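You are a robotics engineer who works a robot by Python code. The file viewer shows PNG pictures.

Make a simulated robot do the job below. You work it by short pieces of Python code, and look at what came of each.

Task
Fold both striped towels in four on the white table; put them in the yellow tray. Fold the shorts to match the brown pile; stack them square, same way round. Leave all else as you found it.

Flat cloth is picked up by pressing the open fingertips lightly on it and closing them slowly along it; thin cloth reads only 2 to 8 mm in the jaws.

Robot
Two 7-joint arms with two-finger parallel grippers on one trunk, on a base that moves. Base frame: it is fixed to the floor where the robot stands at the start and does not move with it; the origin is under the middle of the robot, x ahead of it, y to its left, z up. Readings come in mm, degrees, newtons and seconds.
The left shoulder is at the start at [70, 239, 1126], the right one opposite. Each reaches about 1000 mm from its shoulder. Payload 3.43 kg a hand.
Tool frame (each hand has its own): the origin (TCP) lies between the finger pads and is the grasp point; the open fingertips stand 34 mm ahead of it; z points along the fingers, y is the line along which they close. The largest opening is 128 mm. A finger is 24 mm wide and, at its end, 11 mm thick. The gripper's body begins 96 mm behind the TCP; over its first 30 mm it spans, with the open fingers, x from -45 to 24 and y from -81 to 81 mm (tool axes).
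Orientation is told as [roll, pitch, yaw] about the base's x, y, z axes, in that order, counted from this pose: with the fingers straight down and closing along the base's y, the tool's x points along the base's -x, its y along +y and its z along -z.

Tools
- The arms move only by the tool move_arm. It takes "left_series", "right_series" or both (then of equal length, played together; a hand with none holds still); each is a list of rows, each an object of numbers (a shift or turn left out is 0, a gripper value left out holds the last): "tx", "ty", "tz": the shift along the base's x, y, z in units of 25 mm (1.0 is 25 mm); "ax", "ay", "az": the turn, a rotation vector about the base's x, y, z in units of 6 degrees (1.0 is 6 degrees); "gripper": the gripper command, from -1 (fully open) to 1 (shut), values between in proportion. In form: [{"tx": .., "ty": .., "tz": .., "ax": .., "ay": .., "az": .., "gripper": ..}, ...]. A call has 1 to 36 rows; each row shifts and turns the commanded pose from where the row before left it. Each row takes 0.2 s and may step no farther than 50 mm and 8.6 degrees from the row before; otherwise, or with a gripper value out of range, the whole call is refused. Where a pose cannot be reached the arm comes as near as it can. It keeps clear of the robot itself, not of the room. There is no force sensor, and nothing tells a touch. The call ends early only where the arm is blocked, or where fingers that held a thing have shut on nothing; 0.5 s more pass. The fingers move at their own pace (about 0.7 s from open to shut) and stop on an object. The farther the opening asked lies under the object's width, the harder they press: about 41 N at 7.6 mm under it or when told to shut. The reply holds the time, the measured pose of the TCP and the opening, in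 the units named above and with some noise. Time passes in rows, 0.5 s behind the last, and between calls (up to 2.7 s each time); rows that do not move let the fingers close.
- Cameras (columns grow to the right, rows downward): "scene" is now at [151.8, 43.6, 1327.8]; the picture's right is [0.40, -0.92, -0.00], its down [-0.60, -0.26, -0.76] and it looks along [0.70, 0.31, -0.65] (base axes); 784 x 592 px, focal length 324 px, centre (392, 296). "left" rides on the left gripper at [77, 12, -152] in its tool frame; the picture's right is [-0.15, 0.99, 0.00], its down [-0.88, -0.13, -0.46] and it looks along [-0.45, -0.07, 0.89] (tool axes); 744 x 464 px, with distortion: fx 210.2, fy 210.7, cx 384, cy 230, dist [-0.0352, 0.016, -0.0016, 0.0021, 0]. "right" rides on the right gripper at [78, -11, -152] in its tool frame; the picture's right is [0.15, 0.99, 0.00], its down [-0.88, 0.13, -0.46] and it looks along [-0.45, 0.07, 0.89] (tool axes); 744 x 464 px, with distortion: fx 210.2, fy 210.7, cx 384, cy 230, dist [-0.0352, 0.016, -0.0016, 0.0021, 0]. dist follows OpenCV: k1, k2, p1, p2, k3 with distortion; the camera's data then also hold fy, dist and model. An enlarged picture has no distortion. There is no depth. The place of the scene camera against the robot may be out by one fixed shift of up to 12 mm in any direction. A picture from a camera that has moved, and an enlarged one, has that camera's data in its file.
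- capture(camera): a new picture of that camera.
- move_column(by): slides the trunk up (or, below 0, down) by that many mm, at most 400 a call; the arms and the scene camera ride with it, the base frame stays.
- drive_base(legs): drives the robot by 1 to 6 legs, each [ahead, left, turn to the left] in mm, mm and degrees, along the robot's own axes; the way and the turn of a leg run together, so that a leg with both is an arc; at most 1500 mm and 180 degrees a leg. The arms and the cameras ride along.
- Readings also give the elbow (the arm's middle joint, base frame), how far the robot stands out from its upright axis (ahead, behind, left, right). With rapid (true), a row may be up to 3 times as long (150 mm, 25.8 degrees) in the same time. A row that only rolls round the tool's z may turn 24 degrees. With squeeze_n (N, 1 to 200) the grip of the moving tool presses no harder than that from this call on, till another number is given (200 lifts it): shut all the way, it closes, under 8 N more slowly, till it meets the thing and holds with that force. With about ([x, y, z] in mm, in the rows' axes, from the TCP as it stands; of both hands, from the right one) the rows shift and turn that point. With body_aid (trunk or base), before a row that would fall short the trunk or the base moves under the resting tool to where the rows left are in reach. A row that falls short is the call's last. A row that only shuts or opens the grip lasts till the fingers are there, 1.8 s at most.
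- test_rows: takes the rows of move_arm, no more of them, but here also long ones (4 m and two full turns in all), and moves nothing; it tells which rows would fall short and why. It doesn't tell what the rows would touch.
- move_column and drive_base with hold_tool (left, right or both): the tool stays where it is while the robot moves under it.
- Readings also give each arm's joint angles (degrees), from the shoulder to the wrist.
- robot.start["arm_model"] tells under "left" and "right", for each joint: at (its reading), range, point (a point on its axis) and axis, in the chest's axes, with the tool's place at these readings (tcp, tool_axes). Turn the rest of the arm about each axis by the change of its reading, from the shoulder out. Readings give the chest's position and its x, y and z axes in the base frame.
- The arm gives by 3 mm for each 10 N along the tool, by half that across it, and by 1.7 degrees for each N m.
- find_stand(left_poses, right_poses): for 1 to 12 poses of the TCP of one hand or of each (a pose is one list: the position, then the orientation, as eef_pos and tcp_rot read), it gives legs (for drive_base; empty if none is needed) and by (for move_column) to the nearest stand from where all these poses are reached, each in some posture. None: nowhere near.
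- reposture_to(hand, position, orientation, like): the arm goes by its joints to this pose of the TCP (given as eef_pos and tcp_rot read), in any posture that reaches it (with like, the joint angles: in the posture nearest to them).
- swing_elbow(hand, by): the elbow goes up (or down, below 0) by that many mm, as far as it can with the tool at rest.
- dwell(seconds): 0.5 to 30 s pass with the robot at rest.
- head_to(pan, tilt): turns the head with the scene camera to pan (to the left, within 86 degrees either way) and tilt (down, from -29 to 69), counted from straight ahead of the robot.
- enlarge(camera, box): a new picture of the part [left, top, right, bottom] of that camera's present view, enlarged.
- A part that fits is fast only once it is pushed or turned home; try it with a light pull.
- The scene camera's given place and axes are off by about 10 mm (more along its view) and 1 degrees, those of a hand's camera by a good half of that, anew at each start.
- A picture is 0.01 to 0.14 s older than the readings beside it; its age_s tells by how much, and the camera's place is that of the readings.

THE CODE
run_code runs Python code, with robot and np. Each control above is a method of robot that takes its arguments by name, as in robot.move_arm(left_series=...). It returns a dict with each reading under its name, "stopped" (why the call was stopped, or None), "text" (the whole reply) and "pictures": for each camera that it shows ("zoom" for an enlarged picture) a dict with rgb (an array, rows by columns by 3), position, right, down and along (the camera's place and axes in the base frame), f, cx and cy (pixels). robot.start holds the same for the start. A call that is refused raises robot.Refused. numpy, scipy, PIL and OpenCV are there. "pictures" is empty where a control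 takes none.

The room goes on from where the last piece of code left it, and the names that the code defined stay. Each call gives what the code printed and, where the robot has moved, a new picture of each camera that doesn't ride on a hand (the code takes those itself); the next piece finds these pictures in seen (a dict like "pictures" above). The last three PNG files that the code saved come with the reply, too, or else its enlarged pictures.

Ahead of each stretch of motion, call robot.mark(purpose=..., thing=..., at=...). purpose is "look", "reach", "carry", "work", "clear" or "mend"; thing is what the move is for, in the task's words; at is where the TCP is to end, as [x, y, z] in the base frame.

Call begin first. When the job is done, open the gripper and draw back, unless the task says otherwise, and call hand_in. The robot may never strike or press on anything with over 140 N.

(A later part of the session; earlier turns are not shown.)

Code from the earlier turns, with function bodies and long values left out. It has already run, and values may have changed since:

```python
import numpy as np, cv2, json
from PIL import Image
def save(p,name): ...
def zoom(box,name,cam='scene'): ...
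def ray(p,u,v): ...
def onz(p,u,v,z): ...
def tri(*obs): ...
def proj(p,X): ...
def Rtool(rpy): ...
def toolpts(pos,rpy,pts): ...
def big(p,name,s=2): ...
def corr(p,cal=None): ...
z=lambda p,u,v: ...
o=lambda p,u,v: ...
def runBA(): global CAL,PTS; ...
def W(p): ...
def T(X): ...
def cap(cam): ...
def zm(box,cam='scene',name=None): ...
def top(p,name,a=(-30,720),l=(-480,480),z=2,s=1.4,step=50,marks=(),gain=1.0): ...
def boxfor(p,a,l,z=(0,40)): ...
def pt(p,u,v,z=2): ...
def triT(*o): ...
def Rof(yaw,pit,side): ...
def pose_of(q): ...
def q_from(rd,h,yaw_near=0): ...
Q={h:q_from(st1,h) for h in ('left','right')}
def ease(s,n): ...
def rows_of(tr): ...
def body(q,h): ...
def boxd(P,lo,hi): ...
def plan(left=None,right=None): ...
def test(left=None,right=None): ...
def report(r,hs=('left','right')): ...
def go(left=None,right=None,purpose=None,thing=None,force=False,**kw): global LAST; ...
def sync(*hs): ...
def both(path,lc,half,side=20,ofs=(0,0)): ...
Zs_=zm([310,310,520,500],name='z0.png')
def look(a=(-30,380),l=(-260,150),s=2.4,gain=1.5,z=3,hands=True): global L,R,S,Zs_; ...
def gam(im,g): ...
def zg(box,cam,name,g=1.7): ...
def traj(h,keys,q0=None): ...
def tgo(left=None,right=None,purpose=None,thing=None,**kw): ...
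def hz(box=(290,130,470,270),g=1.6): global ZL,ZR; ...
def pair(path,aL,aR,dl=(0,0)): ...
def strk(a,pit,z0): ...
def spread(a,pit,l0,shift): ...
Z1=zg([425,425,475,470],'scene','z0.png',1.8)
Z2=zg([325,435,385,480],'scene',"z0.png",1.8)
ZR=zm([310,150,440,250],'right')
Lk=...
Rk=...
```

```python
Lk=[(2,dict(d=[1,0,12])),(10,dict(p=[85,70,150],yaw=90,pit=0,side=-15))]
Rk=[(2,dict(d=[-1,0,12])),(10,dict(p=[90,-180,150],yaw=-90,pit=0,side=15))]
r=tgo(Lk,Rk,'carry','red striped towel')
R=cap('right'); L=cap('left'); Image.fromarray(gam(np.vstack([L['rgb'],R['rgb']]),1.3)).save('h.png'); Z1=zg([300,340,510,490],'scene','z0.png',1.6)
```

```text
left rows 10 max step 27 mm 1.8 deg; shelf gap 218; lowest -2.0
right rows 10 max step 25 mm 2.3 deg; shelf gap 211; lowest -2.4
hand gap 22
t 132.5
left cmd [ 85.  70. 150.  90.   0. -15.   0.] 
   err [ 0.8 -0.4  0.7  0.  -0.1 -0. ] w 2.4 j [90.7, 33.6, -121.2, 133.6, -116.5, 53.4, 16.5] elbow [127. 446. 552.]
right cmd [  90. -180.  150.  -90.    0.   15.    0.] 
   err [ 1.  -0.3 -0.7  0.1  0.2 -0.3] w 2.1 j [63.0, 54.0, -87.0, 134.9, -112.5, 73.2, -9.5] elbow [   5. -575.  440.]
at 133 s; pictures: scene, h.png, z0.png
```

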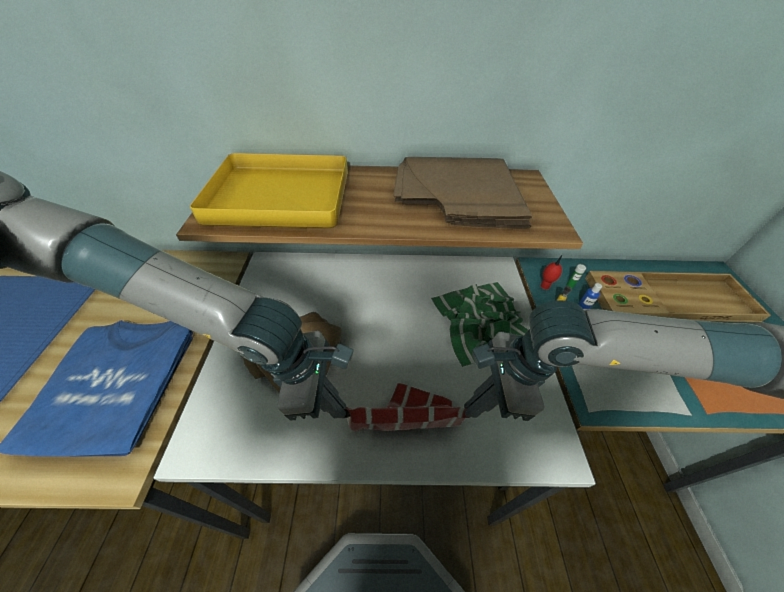

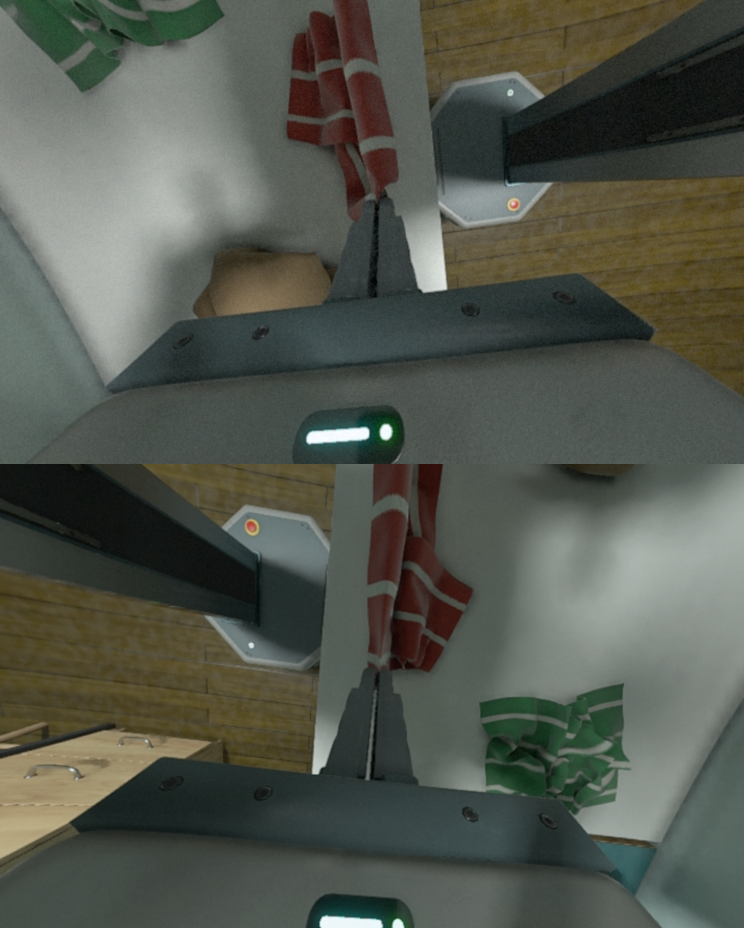

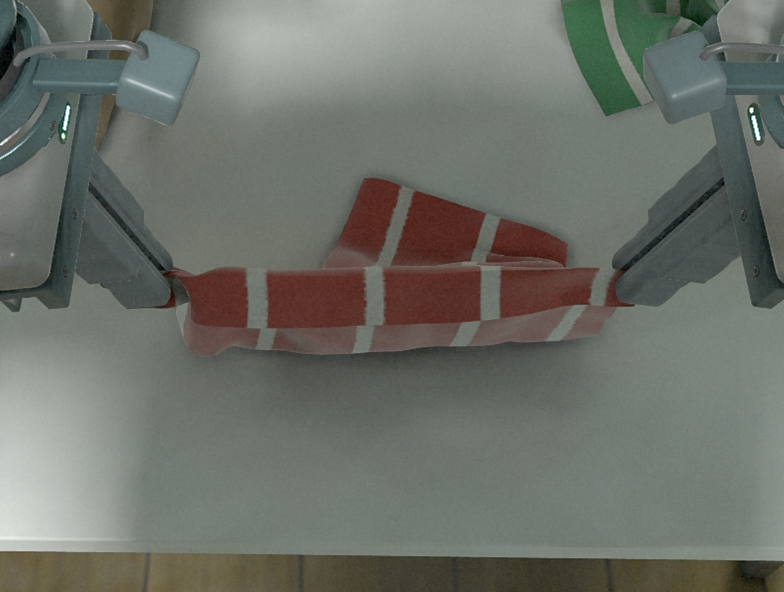

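```python
Lk=[(12,dict(p=[100,78,435],pit=0,side=-20))]
Rk=[(12,dict(p=[100,-178,435],pit=0,side=20))]
r=tgo(Lk,Rk,'carry','red striped towel')
R=cap('right'); L=cap('left'); Image.fromarray(gam(np.vstack([L['rgb'],R['rgb']]),1.3)).save('h.png'); Z1=zg([260,280,580,490],'scene','z0.png',1.3)
```

```text
left rows 12 max step 27 mm 0.5 deg; shelf gap 215; lowest 146.9
right rows 12 max step 27 mm 0.5 deg; shelf gap 211; lowest 146.9
hand gap 125
t 136.2
left cmd [100.  78. 435.  90.   0. -20.   0.] 
   err [ 0.7 -0.3  0.1  0.1  0.   0.1] w 2.4 j [121.0, 43.4, -103.0, 134.1, -66.6, 61.4, -3.9] elbow [ 45. 502. 730.]
right cmd [ 100. -178.  435.  -90.    0.   20.    0.] 
   err [ 0.8 -0.3 -0.7  0.1  0.  -0.3] w 2.1 j [92.6, 55.3, -67.8, 135.0, -69.1, 86.3, -7.4] elbow [  23. -583.  588.]
at 137 s; pictures: scene, h.png, z0.png
```

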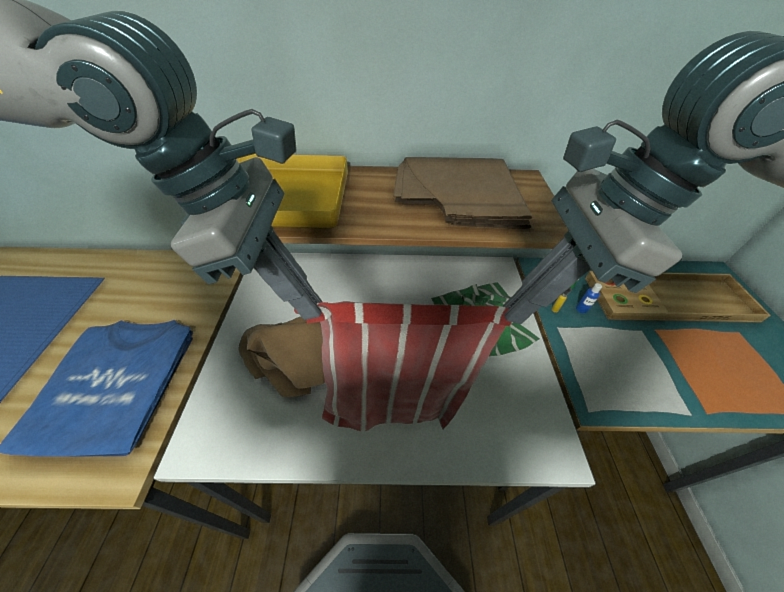

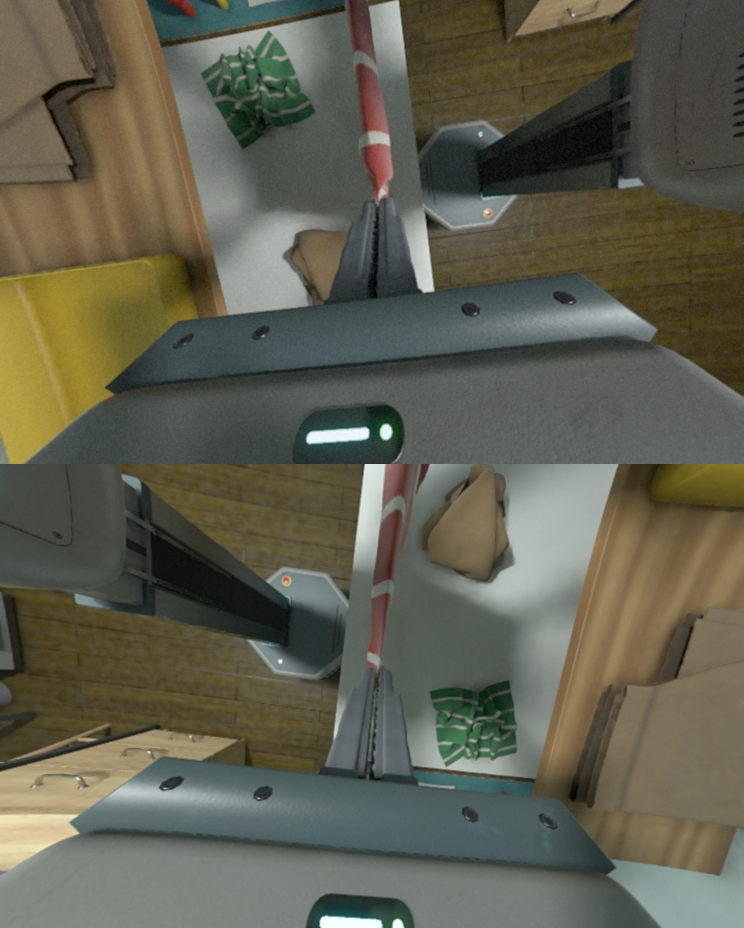

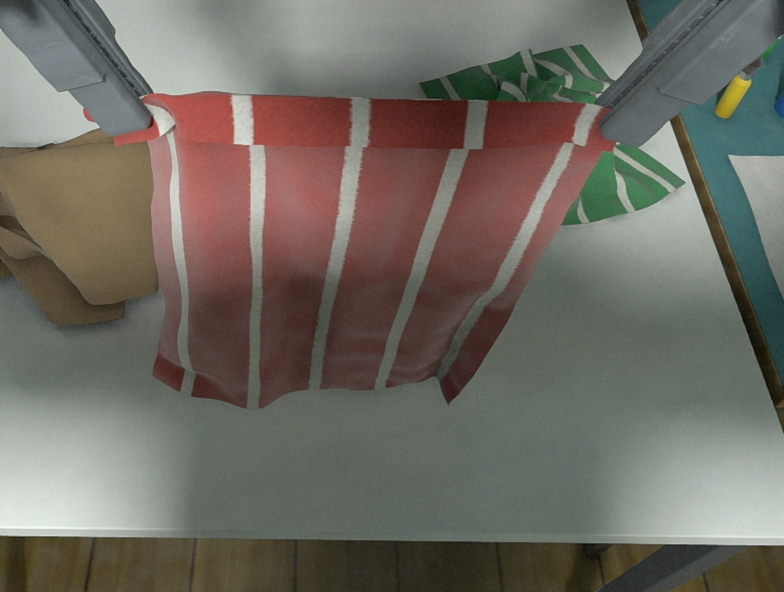

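```python
path=[(5,15,432,-17),(8,-25,400,-28),(11,-5,315,-20),(17,115,230,5),(23,245,175,24),(29,352,148,37)]
Lk=[(t,dict(p=[a,84 if t>8 else 81,z],pit=p_,side=-20)) for t,a,z,p_ in path]
Rk=[(t,dict(p=[a+(8 if t>20 else 0),-172 if t>8 else -175,z],pit=p_,side=20)) for t,a,z,p_ in path]
r=tgo(Lk,Rk,'work','red striped towel, laid flat on the white table'); look()
```

```text
left rows 29 max step 33 mm 4.5 deg; shelf gap 42; lowest 137.7
right rows 29 max step 33 mm 4.5 deg; shelf gap 35; lowest 137.7
hand gap 149
t 145.9
left cmd [352.  84. 148.  90.  37. -20.   0.] 
   err [ 0.1 -0.6  0.2 -0.2 -0.4  0.1] w 2.4 j [81.4, 36.8, -114.0, 112.0, -154.3, 47.5, 16.5] elbow [110. 464. 498.]
right cmd [ 360. -172.  148.  -90.   37.   20.    0.] 
   err [ 0.8 -0.6 -1.   0.2 -0.1 -0.1] w 2.1 j [57.5, 47.6, -80.9, 111.3, -145.5, 51.2, -14.7] elbow [  22. -542.  402.]
at 146 s; pictures: scene, z0.png, z1.png, h.png
```

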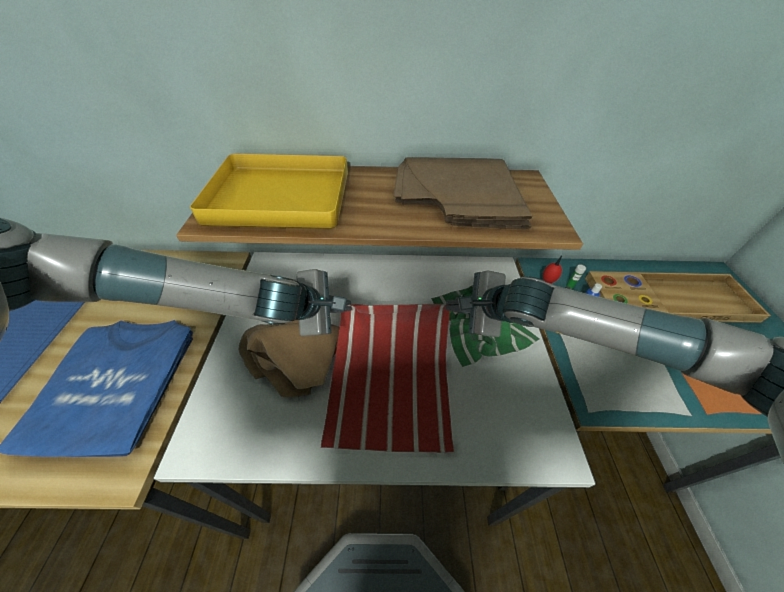

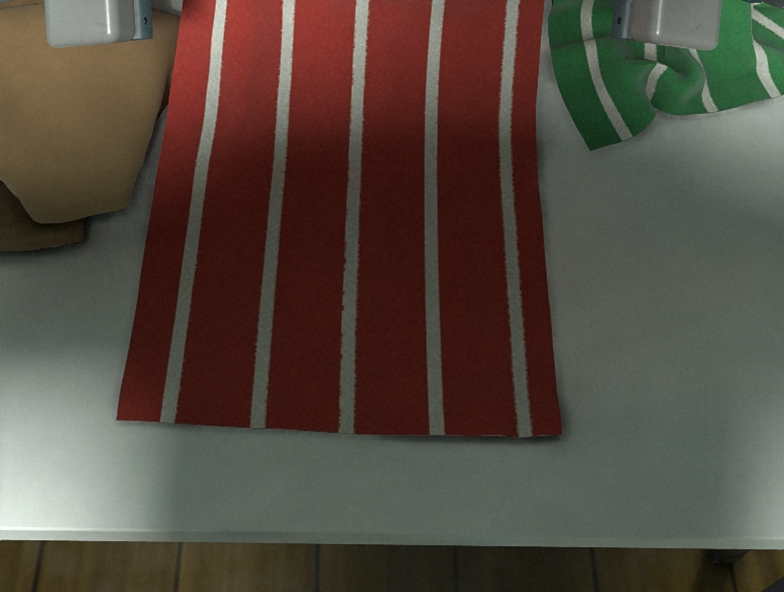

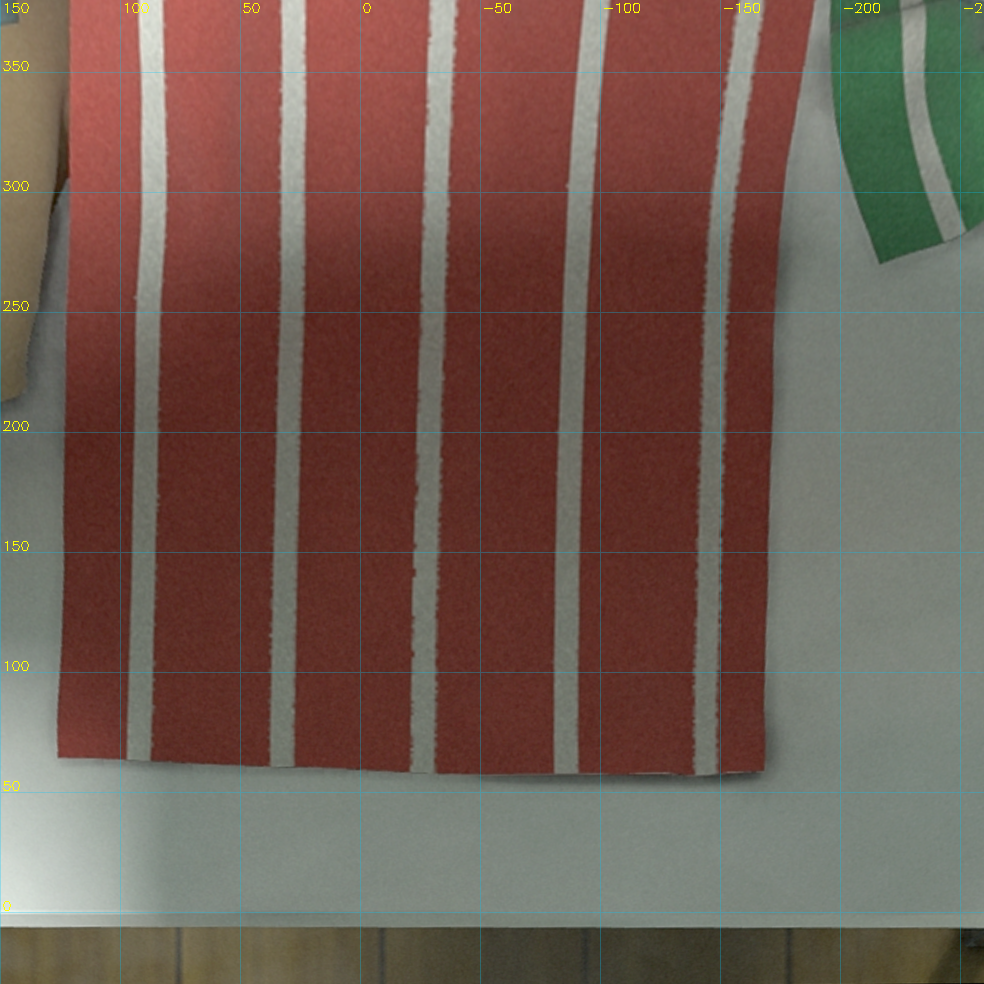

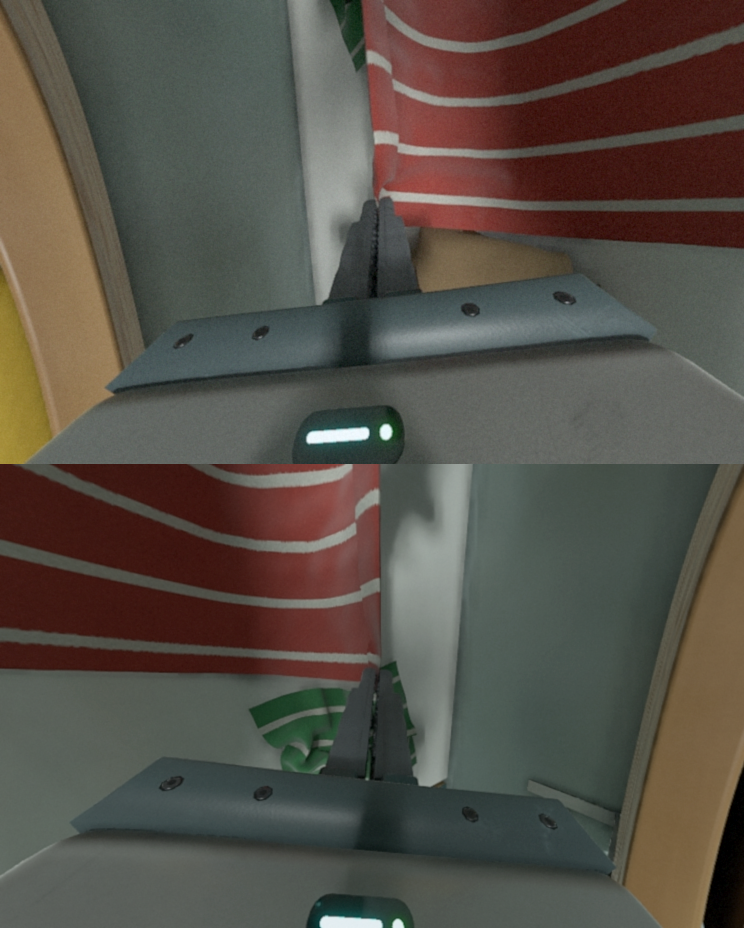

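```python
Lk=[(3,dict(p=[313,92,157],pit=29)),(6,dict(p=[260,97,143],pit=20)),(9,dict(p=[211,100,104])),(12,dict(p=[163,102,57])),(15,dict(p=[133,103,31],pit=0,side=-12))]
Rk=[(3,dict(p=[309,-164,169],pit=29)),(6,dict(p=[252,-159,154],pit=20)),(9,dict(p=[200,-156,112])),(12,dict(p=[148,-155,60])),(15,dict(p=[116,-155,31],pit=0,side=12))]
r=tgo(Lk,Rk,'work','red striped towel, first fold'); look(a=(0,350),l=(-230,170),z=5)
```

```text
left rows 15 max step 23 mm 3.2 deg; shelf gap 42; lowest 28.5
right rows 15 max step 25 mm 3.2 deg; shelf gap 35; lowest 28.5
hand gap 113
t 149.6
left cmd [133. 103.  31.  90.   0. -12.   0.] 
   err [-0.4 -0.8 -0.3 -0.1 -0.1  0. ] w 2.4 j [79.5, 33.3, -124.0, 116.3, -120.0, 48.0, 4.3] elbow [119. 443. 478.]
right cmd [ 116. -155.   31.  -90.    0.   12.    0.] 
   err [ 0.6 -0.6 -0.8 -0.  -0.1 -0.3] w 2.1 j [54.0, 44.8, -91.2, 119.6, -123.3, 68.8, -12.4] elbow [  21. -526.  372.]
at 150 s; pictures: scene, z0.png, z1.png, h.png
```

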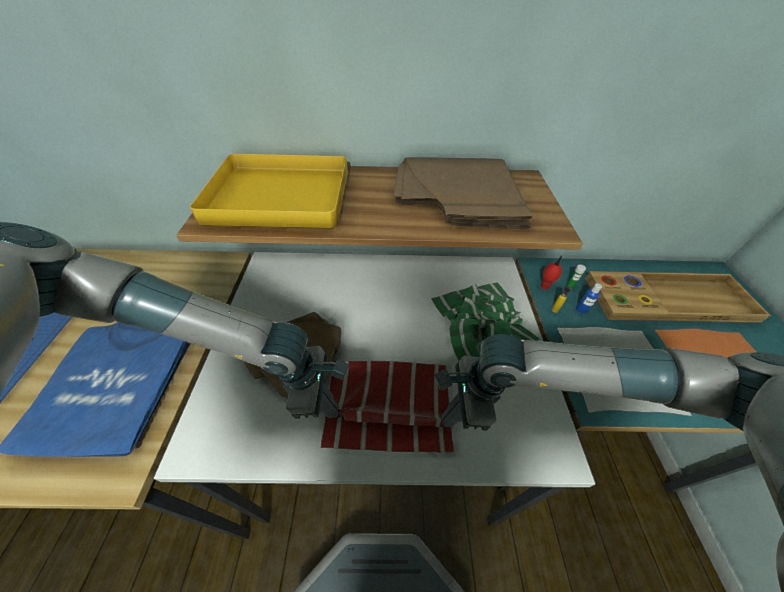

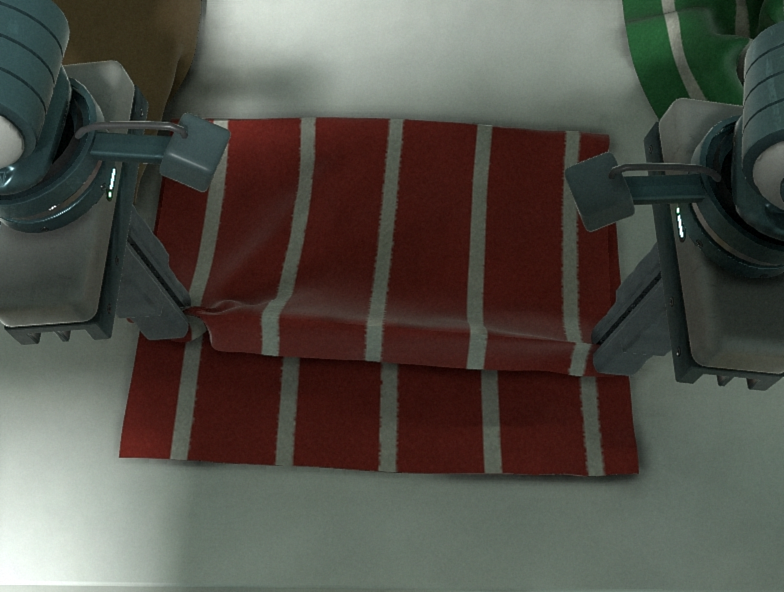

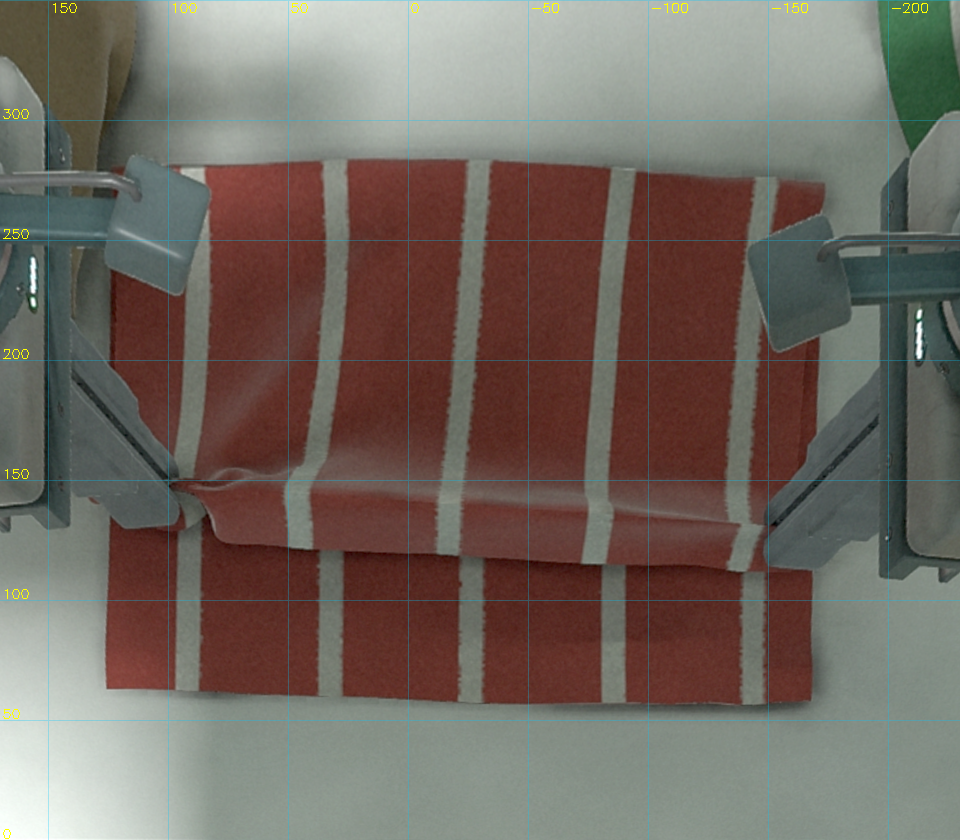

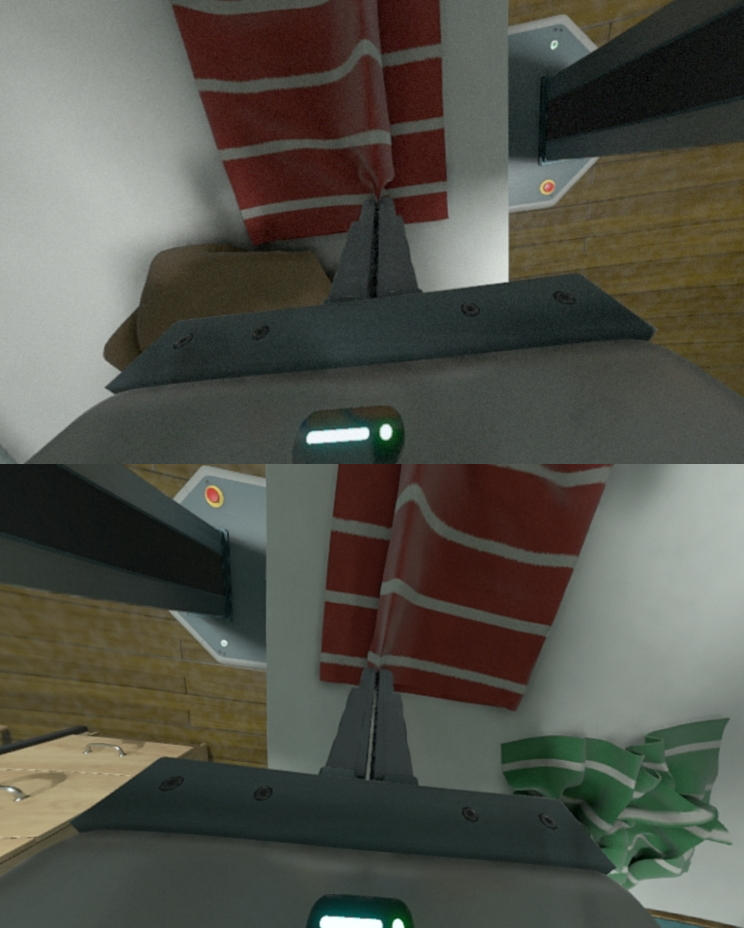

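```python
Lk=[(2,dict(p=[123,101,20])),(4,dict(p=[120,100,9])),(5,dict()),(8,dict(d=[-8,0,4],w=40)),(13,dict(p=[100,95,80],w=48))]
Rk=[(2,dict(p=[106,-158,20])),(4,dict(p=[103,-159,9])),(5,dict()),(8,dict(d=[-8,0,4],w=40)),(13,dict(p=[120,-170,80],w=48))]
r=tgo(Lk,Rk,'work','red striped towel, first fold'); look(a=(0,350),l=(-230,170),z=3)
```

```text
left rows 13 max step 20 mm 0.0 deg; shelf gap 182; lowest 6.5
right rows 13 max step 22 mm 0.0 deg; shelf gap 184; lowest 6.5
hand gap 113
t 152.7
left cmd [100.  95.  80.  90.   0. -12.  48.] 
   err [-0.4  0.  -0.6  0.  -0.2 -0. ] w 46.5 j [82.4, 34.7, -122.1, 126.1, -121.0, 53.8, 10.8] elbow [117. 452. 498.]
right cmd [ 120. -170.   80.  -90.    0.   12.   48.] 
   err [ 0.1 -0.2 -0.7 -0.  -0.2 -0.2] w 46.2 j [57.7, 48.0, -88.6, 124.3, -118.1, 72.2, -12.8] elbow [  19. -544.  400.]
at 153 s; pictures: scene, z0.png, z1.png, h.png
```

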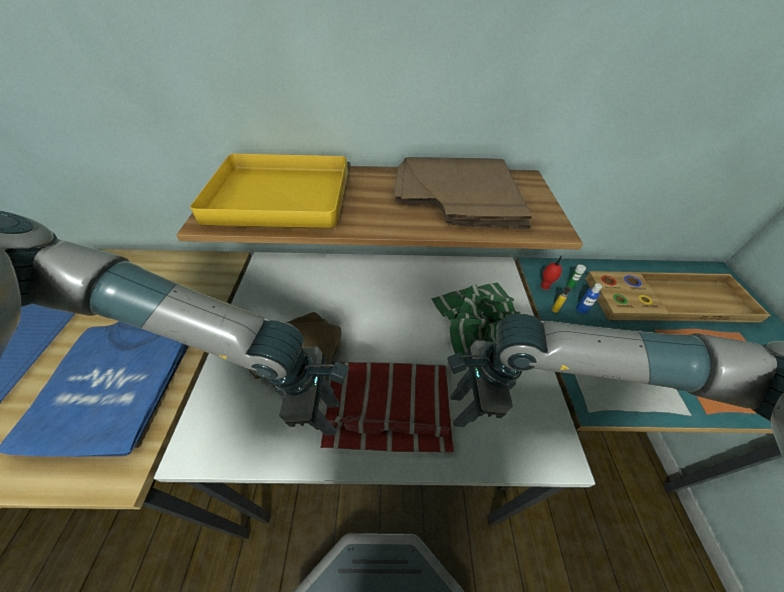

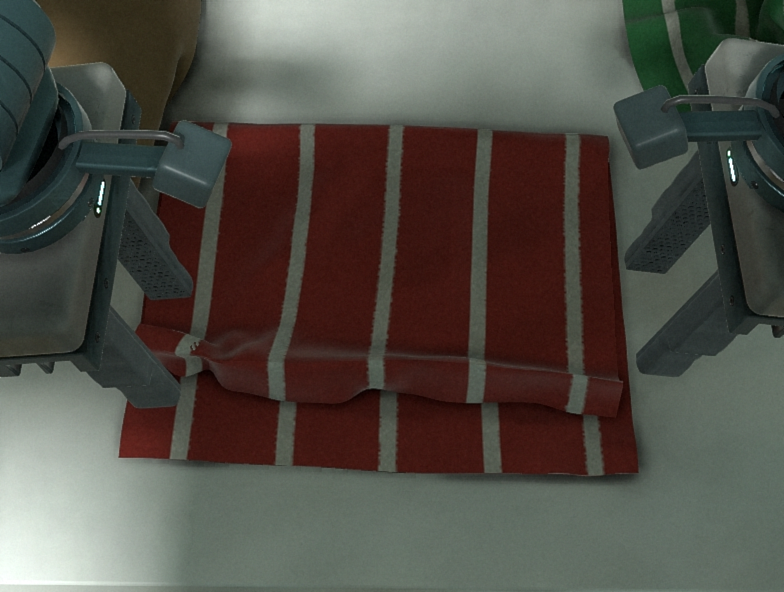

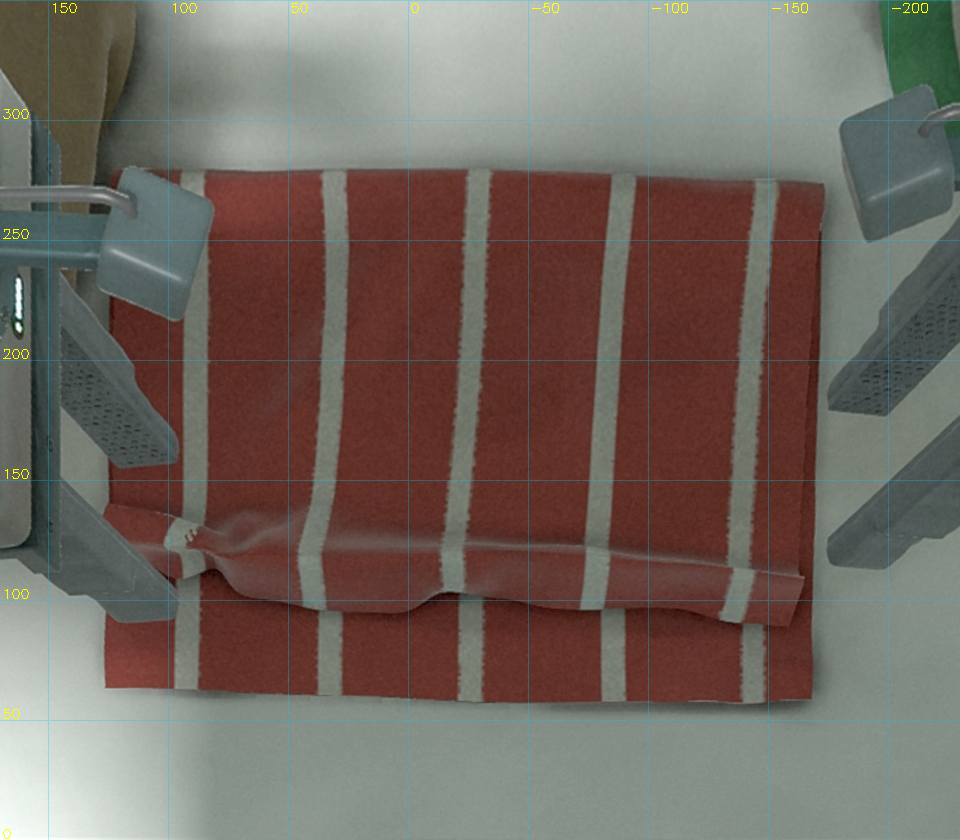

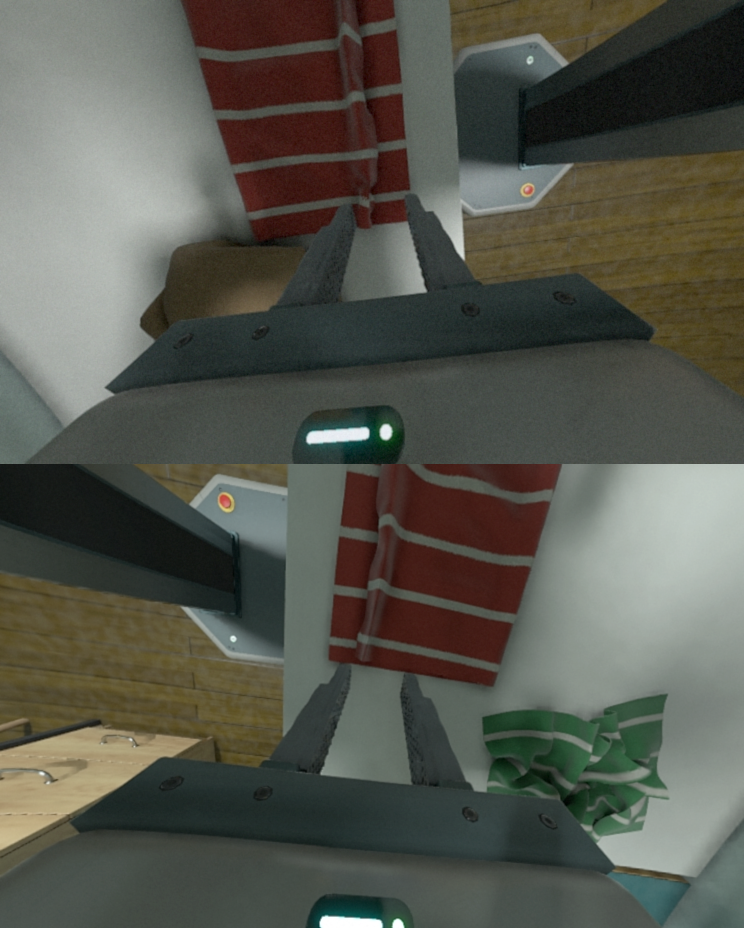

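```python
hz((300,100,460,240),1.7); Z1=zg([318,400,378,455],'scene','z0.png',1.8)
```

```text
at 153 s; pictures: hz.png, z0.png
```

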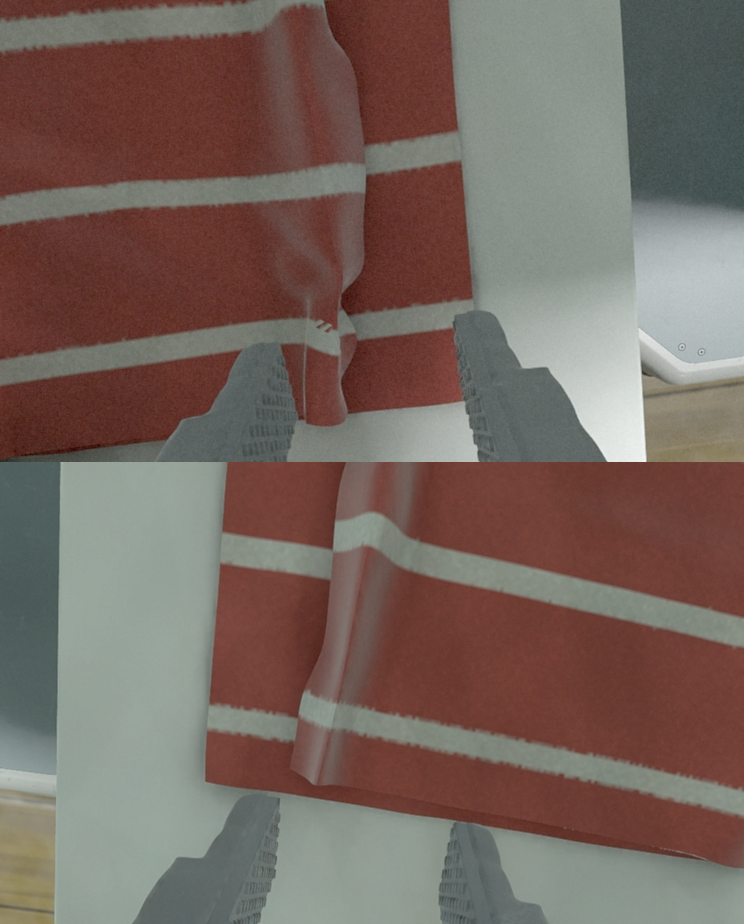

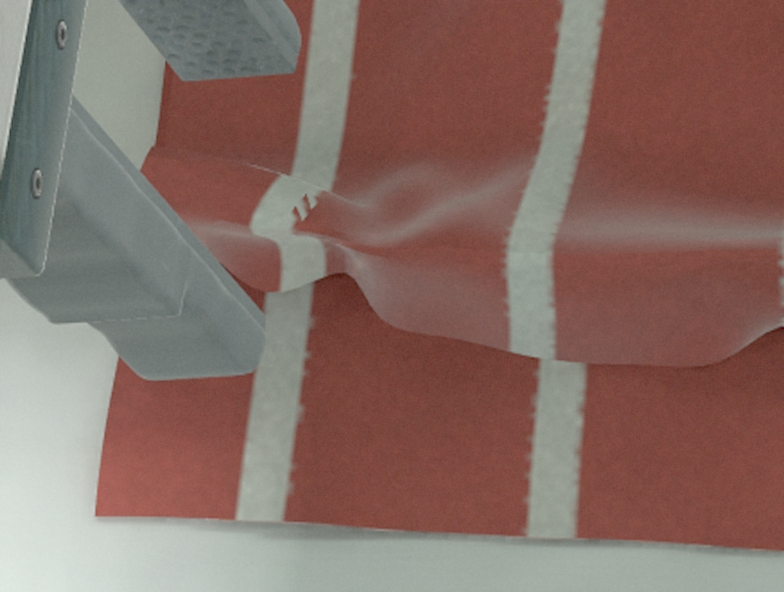

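```python
Lk=[(4,dict(p=[113,103,30],side=0,w=32)),(6,dict(p=[117,103,12])),(8,dict(p=[128,103,4])),(9,dict(z=-0.8)),(10,dict()),(18,dict(p=[104,103,-0.8],w=80)),(19,dict()),(23,dict(p=[100,103,55],side=-8))]
Rk=[(4,dict(p=[104,-143,30],side=0,w=32)),(6,dict(p=[106,-143,12])),(8,dict(p=[114,-143,4])),(9,dict(z=-0.2)),(10,dict()),(18,dict(p=[95,-143,-0.2],w=70)),(19,dict()),(23,dict(p=[100,-150,55],side=8))]
r=tgo(Lk,Rk,'mend','red striped towel, ridge in the hem'); look(a=(0,350),l=(-230,170),z=3)
```

```text
left rows 23 max step 23 mm 4.2 deg; shelf gap 198; lowest -0.8
right rows 23 max step 23 mm 4.2 deg; shelf gap 184; lowest -0.2
hand gap 24
t 158.1
left cmd [100. 103.  55.  90.   0.  -8.  80.] 
   err [ 0.1 -0.4  0.  -0.  -0.   0.1] w 79.8 j [80.6, 32.1, -123.3, 123.6, -122.4, 56.5, 12.0] elbow [124. 436. 486.]
right cmd [ 100. -150.   55.  -90.    0.    8.   70.] 
   err [ 0.8 -0.7 -0.3  0.   0.2 -0.3] w 69.6 j [56.1, 42.9, -91.7, 124.6, -124.3, 76.5, -6.1] elbow [  34. -515.  376.]
at 158 s; pictures: scene, z0.png, z1.png, h.png
```

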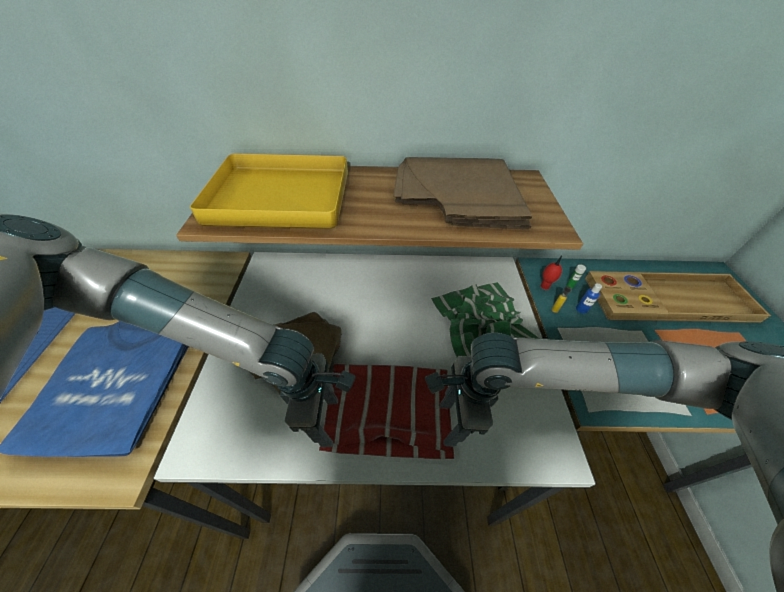

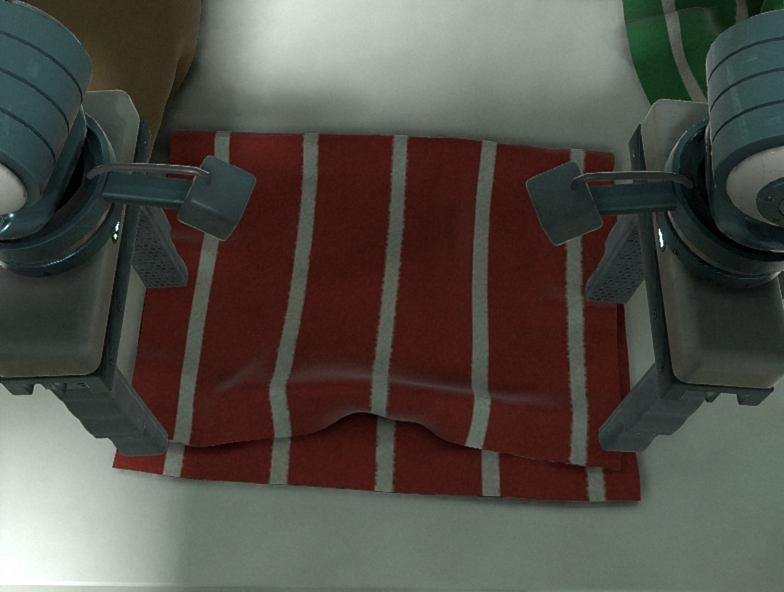

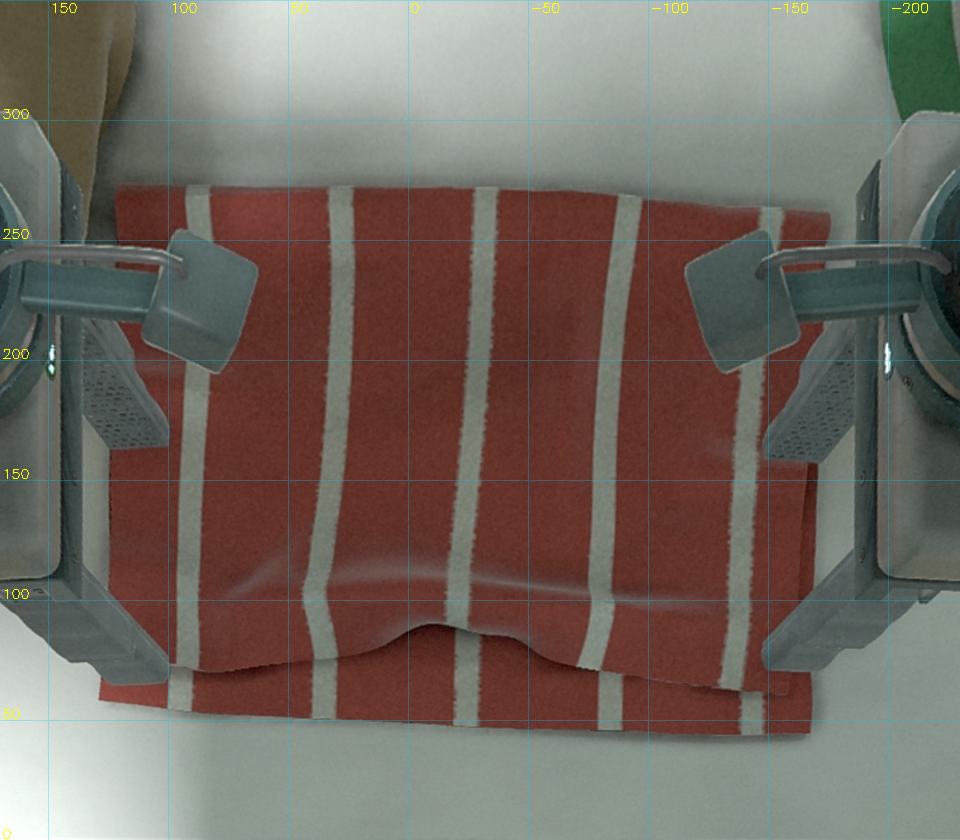

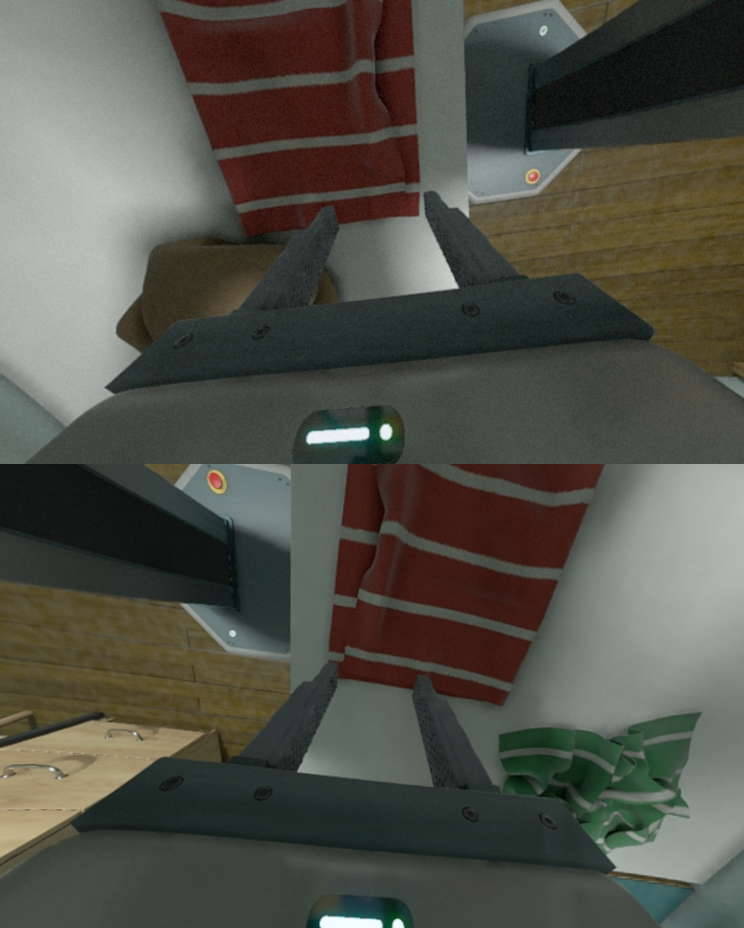

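```python
Lk=[(2,dict(p=[102,90,55])),(8,dict(p=[104,-14,28],side=0,w=32)),(10,dict(p=[108,-18,4])),(11,dict(z=-0.2)),(12,dict()),(18,dict(p=[92,-18,-0.2],w=64)),(19,dict()),(22,dict(p=[86,-20,45]))]
Rk=[(7,dict(p=[235,-190,90])),(16,dict(p=[255,-190,80],yaw=-20,side=0,w=50))]
r=tgo(Lk,Rk,'mend','red striped towel, ridge in the hem'); look(a=(0,350),l=(-230,170),z=3)
top(L,'z1.png',a=(0,300),l=(-200,150),z=2,s=2.6,step=20,gain=1.5)
```

```text
left rows 22 max step 24 mm 1.6 deg; shelf gap 205; lowest -0.2
right rows 22 max step 29 mm 4.9 deg; shelf gap 51; lowest 53.3
hand gap 33
t 163.1
left cmd [ 86. -20.  45.  90.   0.   0.  64.] 
   err [-0.7 -0.1 -0.8 -0.  -0.1  0. ] w 64.4 j [78.2, 9.4, -119.9, 113.5, -115.4, 66.8, 22.5] elbow [170. 273. 462.]
right cmd [ 255. -190.   80.  -20.    0.    0.   50.] 
   err [ 0.8 -0.7 -0.8 -0.  -0.   0.2] w 49.7 j [72.2, 36.6, -98.0, 100.8, -108.3, 74.6, -92.2] elbow [ 100. -478.  450.]
at 163 s; pictures: scene, z0.png, h.png, z1.png
```

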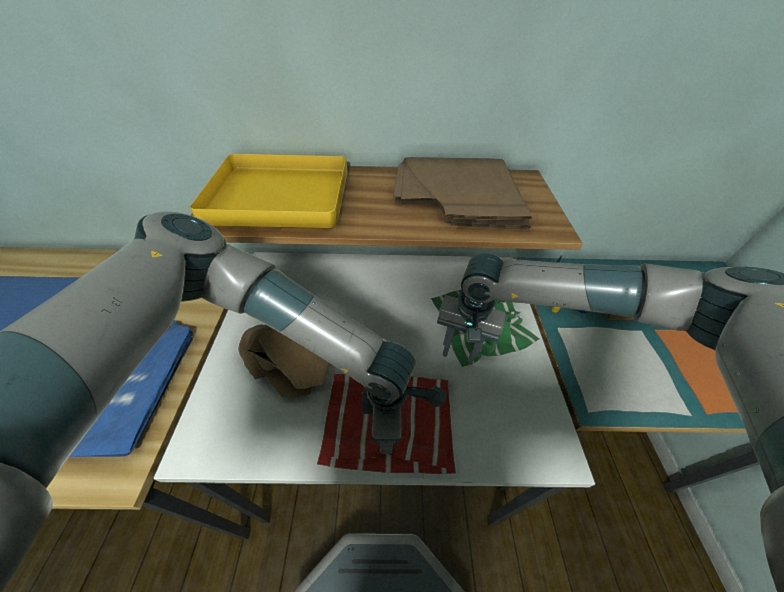

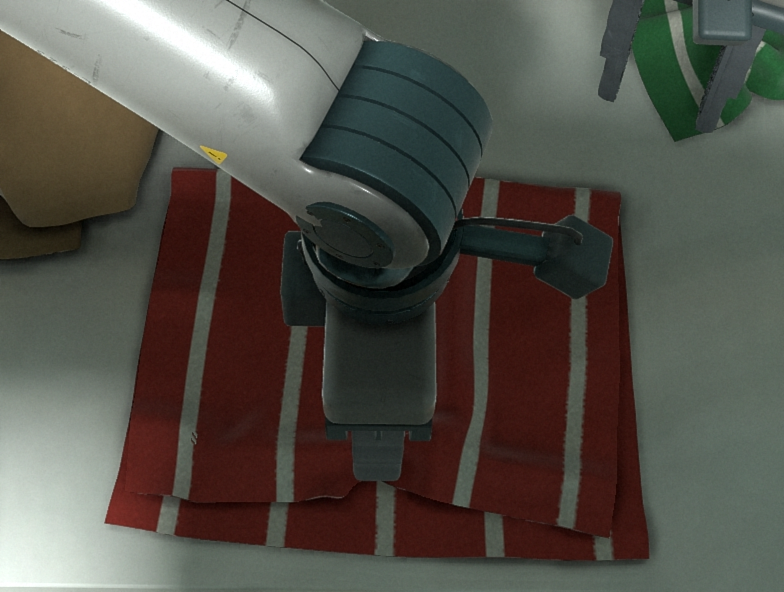

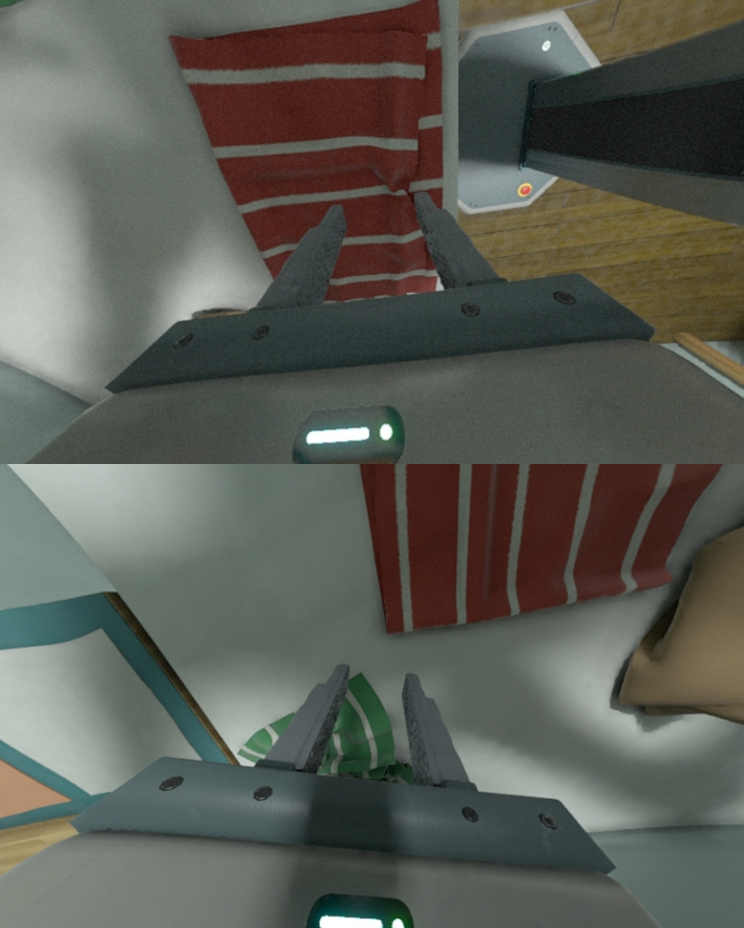

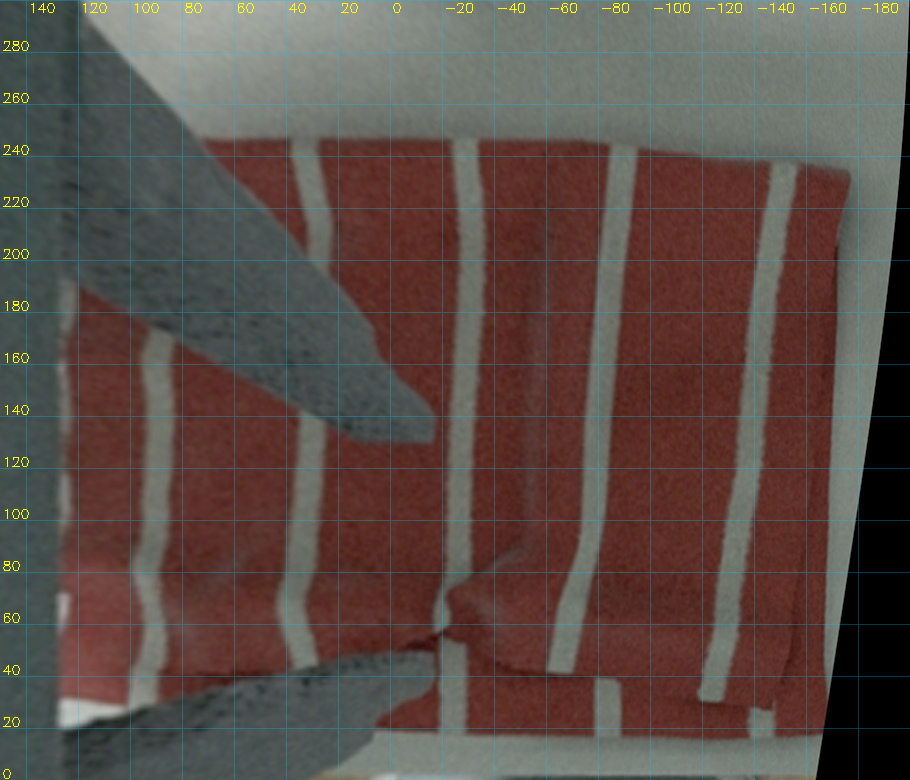

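```python
c1=pt(Zs_,105,523,1);c2=pt(Zs_,650,557,1);c3=pt(Zs_,173,168,6);c4=pt(Zs_,621,194,6);print(c1,c2,c3,c4)
ln=(c1[1]+c2[1])/2; lf=(c3[1]+c4[1])/2; print(ln,lf)
l_n=ln+(lf-ln)*0.16; l_f=ln+(lf-ln)*0.92
Lk=[(2,dict(d=[-4,0,6])),(13,dict(p=[66,l_n,32],yaw=177.5,pit=22,w=52)),(16,dict(z=8)),(18,dict(z=3.4)),(19,dict()),(26,dict(w=14)),(27,dict(w=0)),(29,dict())]
Rk=[(4,dict(p=[255,-175,75])),(13,dict(p=[228,l_f,32],yaw=-2.5,pit=0,w=52)),(16,dict(z=4)),(18,dict(z=-1)),(19,dict()),(26,dict(w=14)),(27,dict(w=0)),(29,dict())]
r=tgo(Lk,Rk,'reach','red striped towel, middle line'); hz((230,40,530,290))
```

```text
[ 31.  128.7   1. ] [  17.4 -168.5    1. ] [243.1 117.5   6. ] [ 229.3 -175.4    6. ]
-19.900000000000006 -28.950000000000003
left rows 29 max step 10 mm 11.5 deg; shelf gap 223; lowest -1.7
right rows 29 max step 24 mm 2.2 deg; shelf gap 64; lowest -1.0
hand gap 21
 every row is in reach
Traceback (most recent call last):
  File "code65", line 7, in <module>
    r=tgo(Lk,Rk,'reach','red striped towel, middle line'); hz((230,40,530,290))
  File "code36", line 26, in tgo
    if 'every row is in reach' not in t_ or not ok: print(buf.getvalue(),t_); raise Exception('not run')
                                                                              ^^^^^^^^^^^^^^^^^^^^^^^^^^
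Exception: not run
at 163 s; pictures: scene
```

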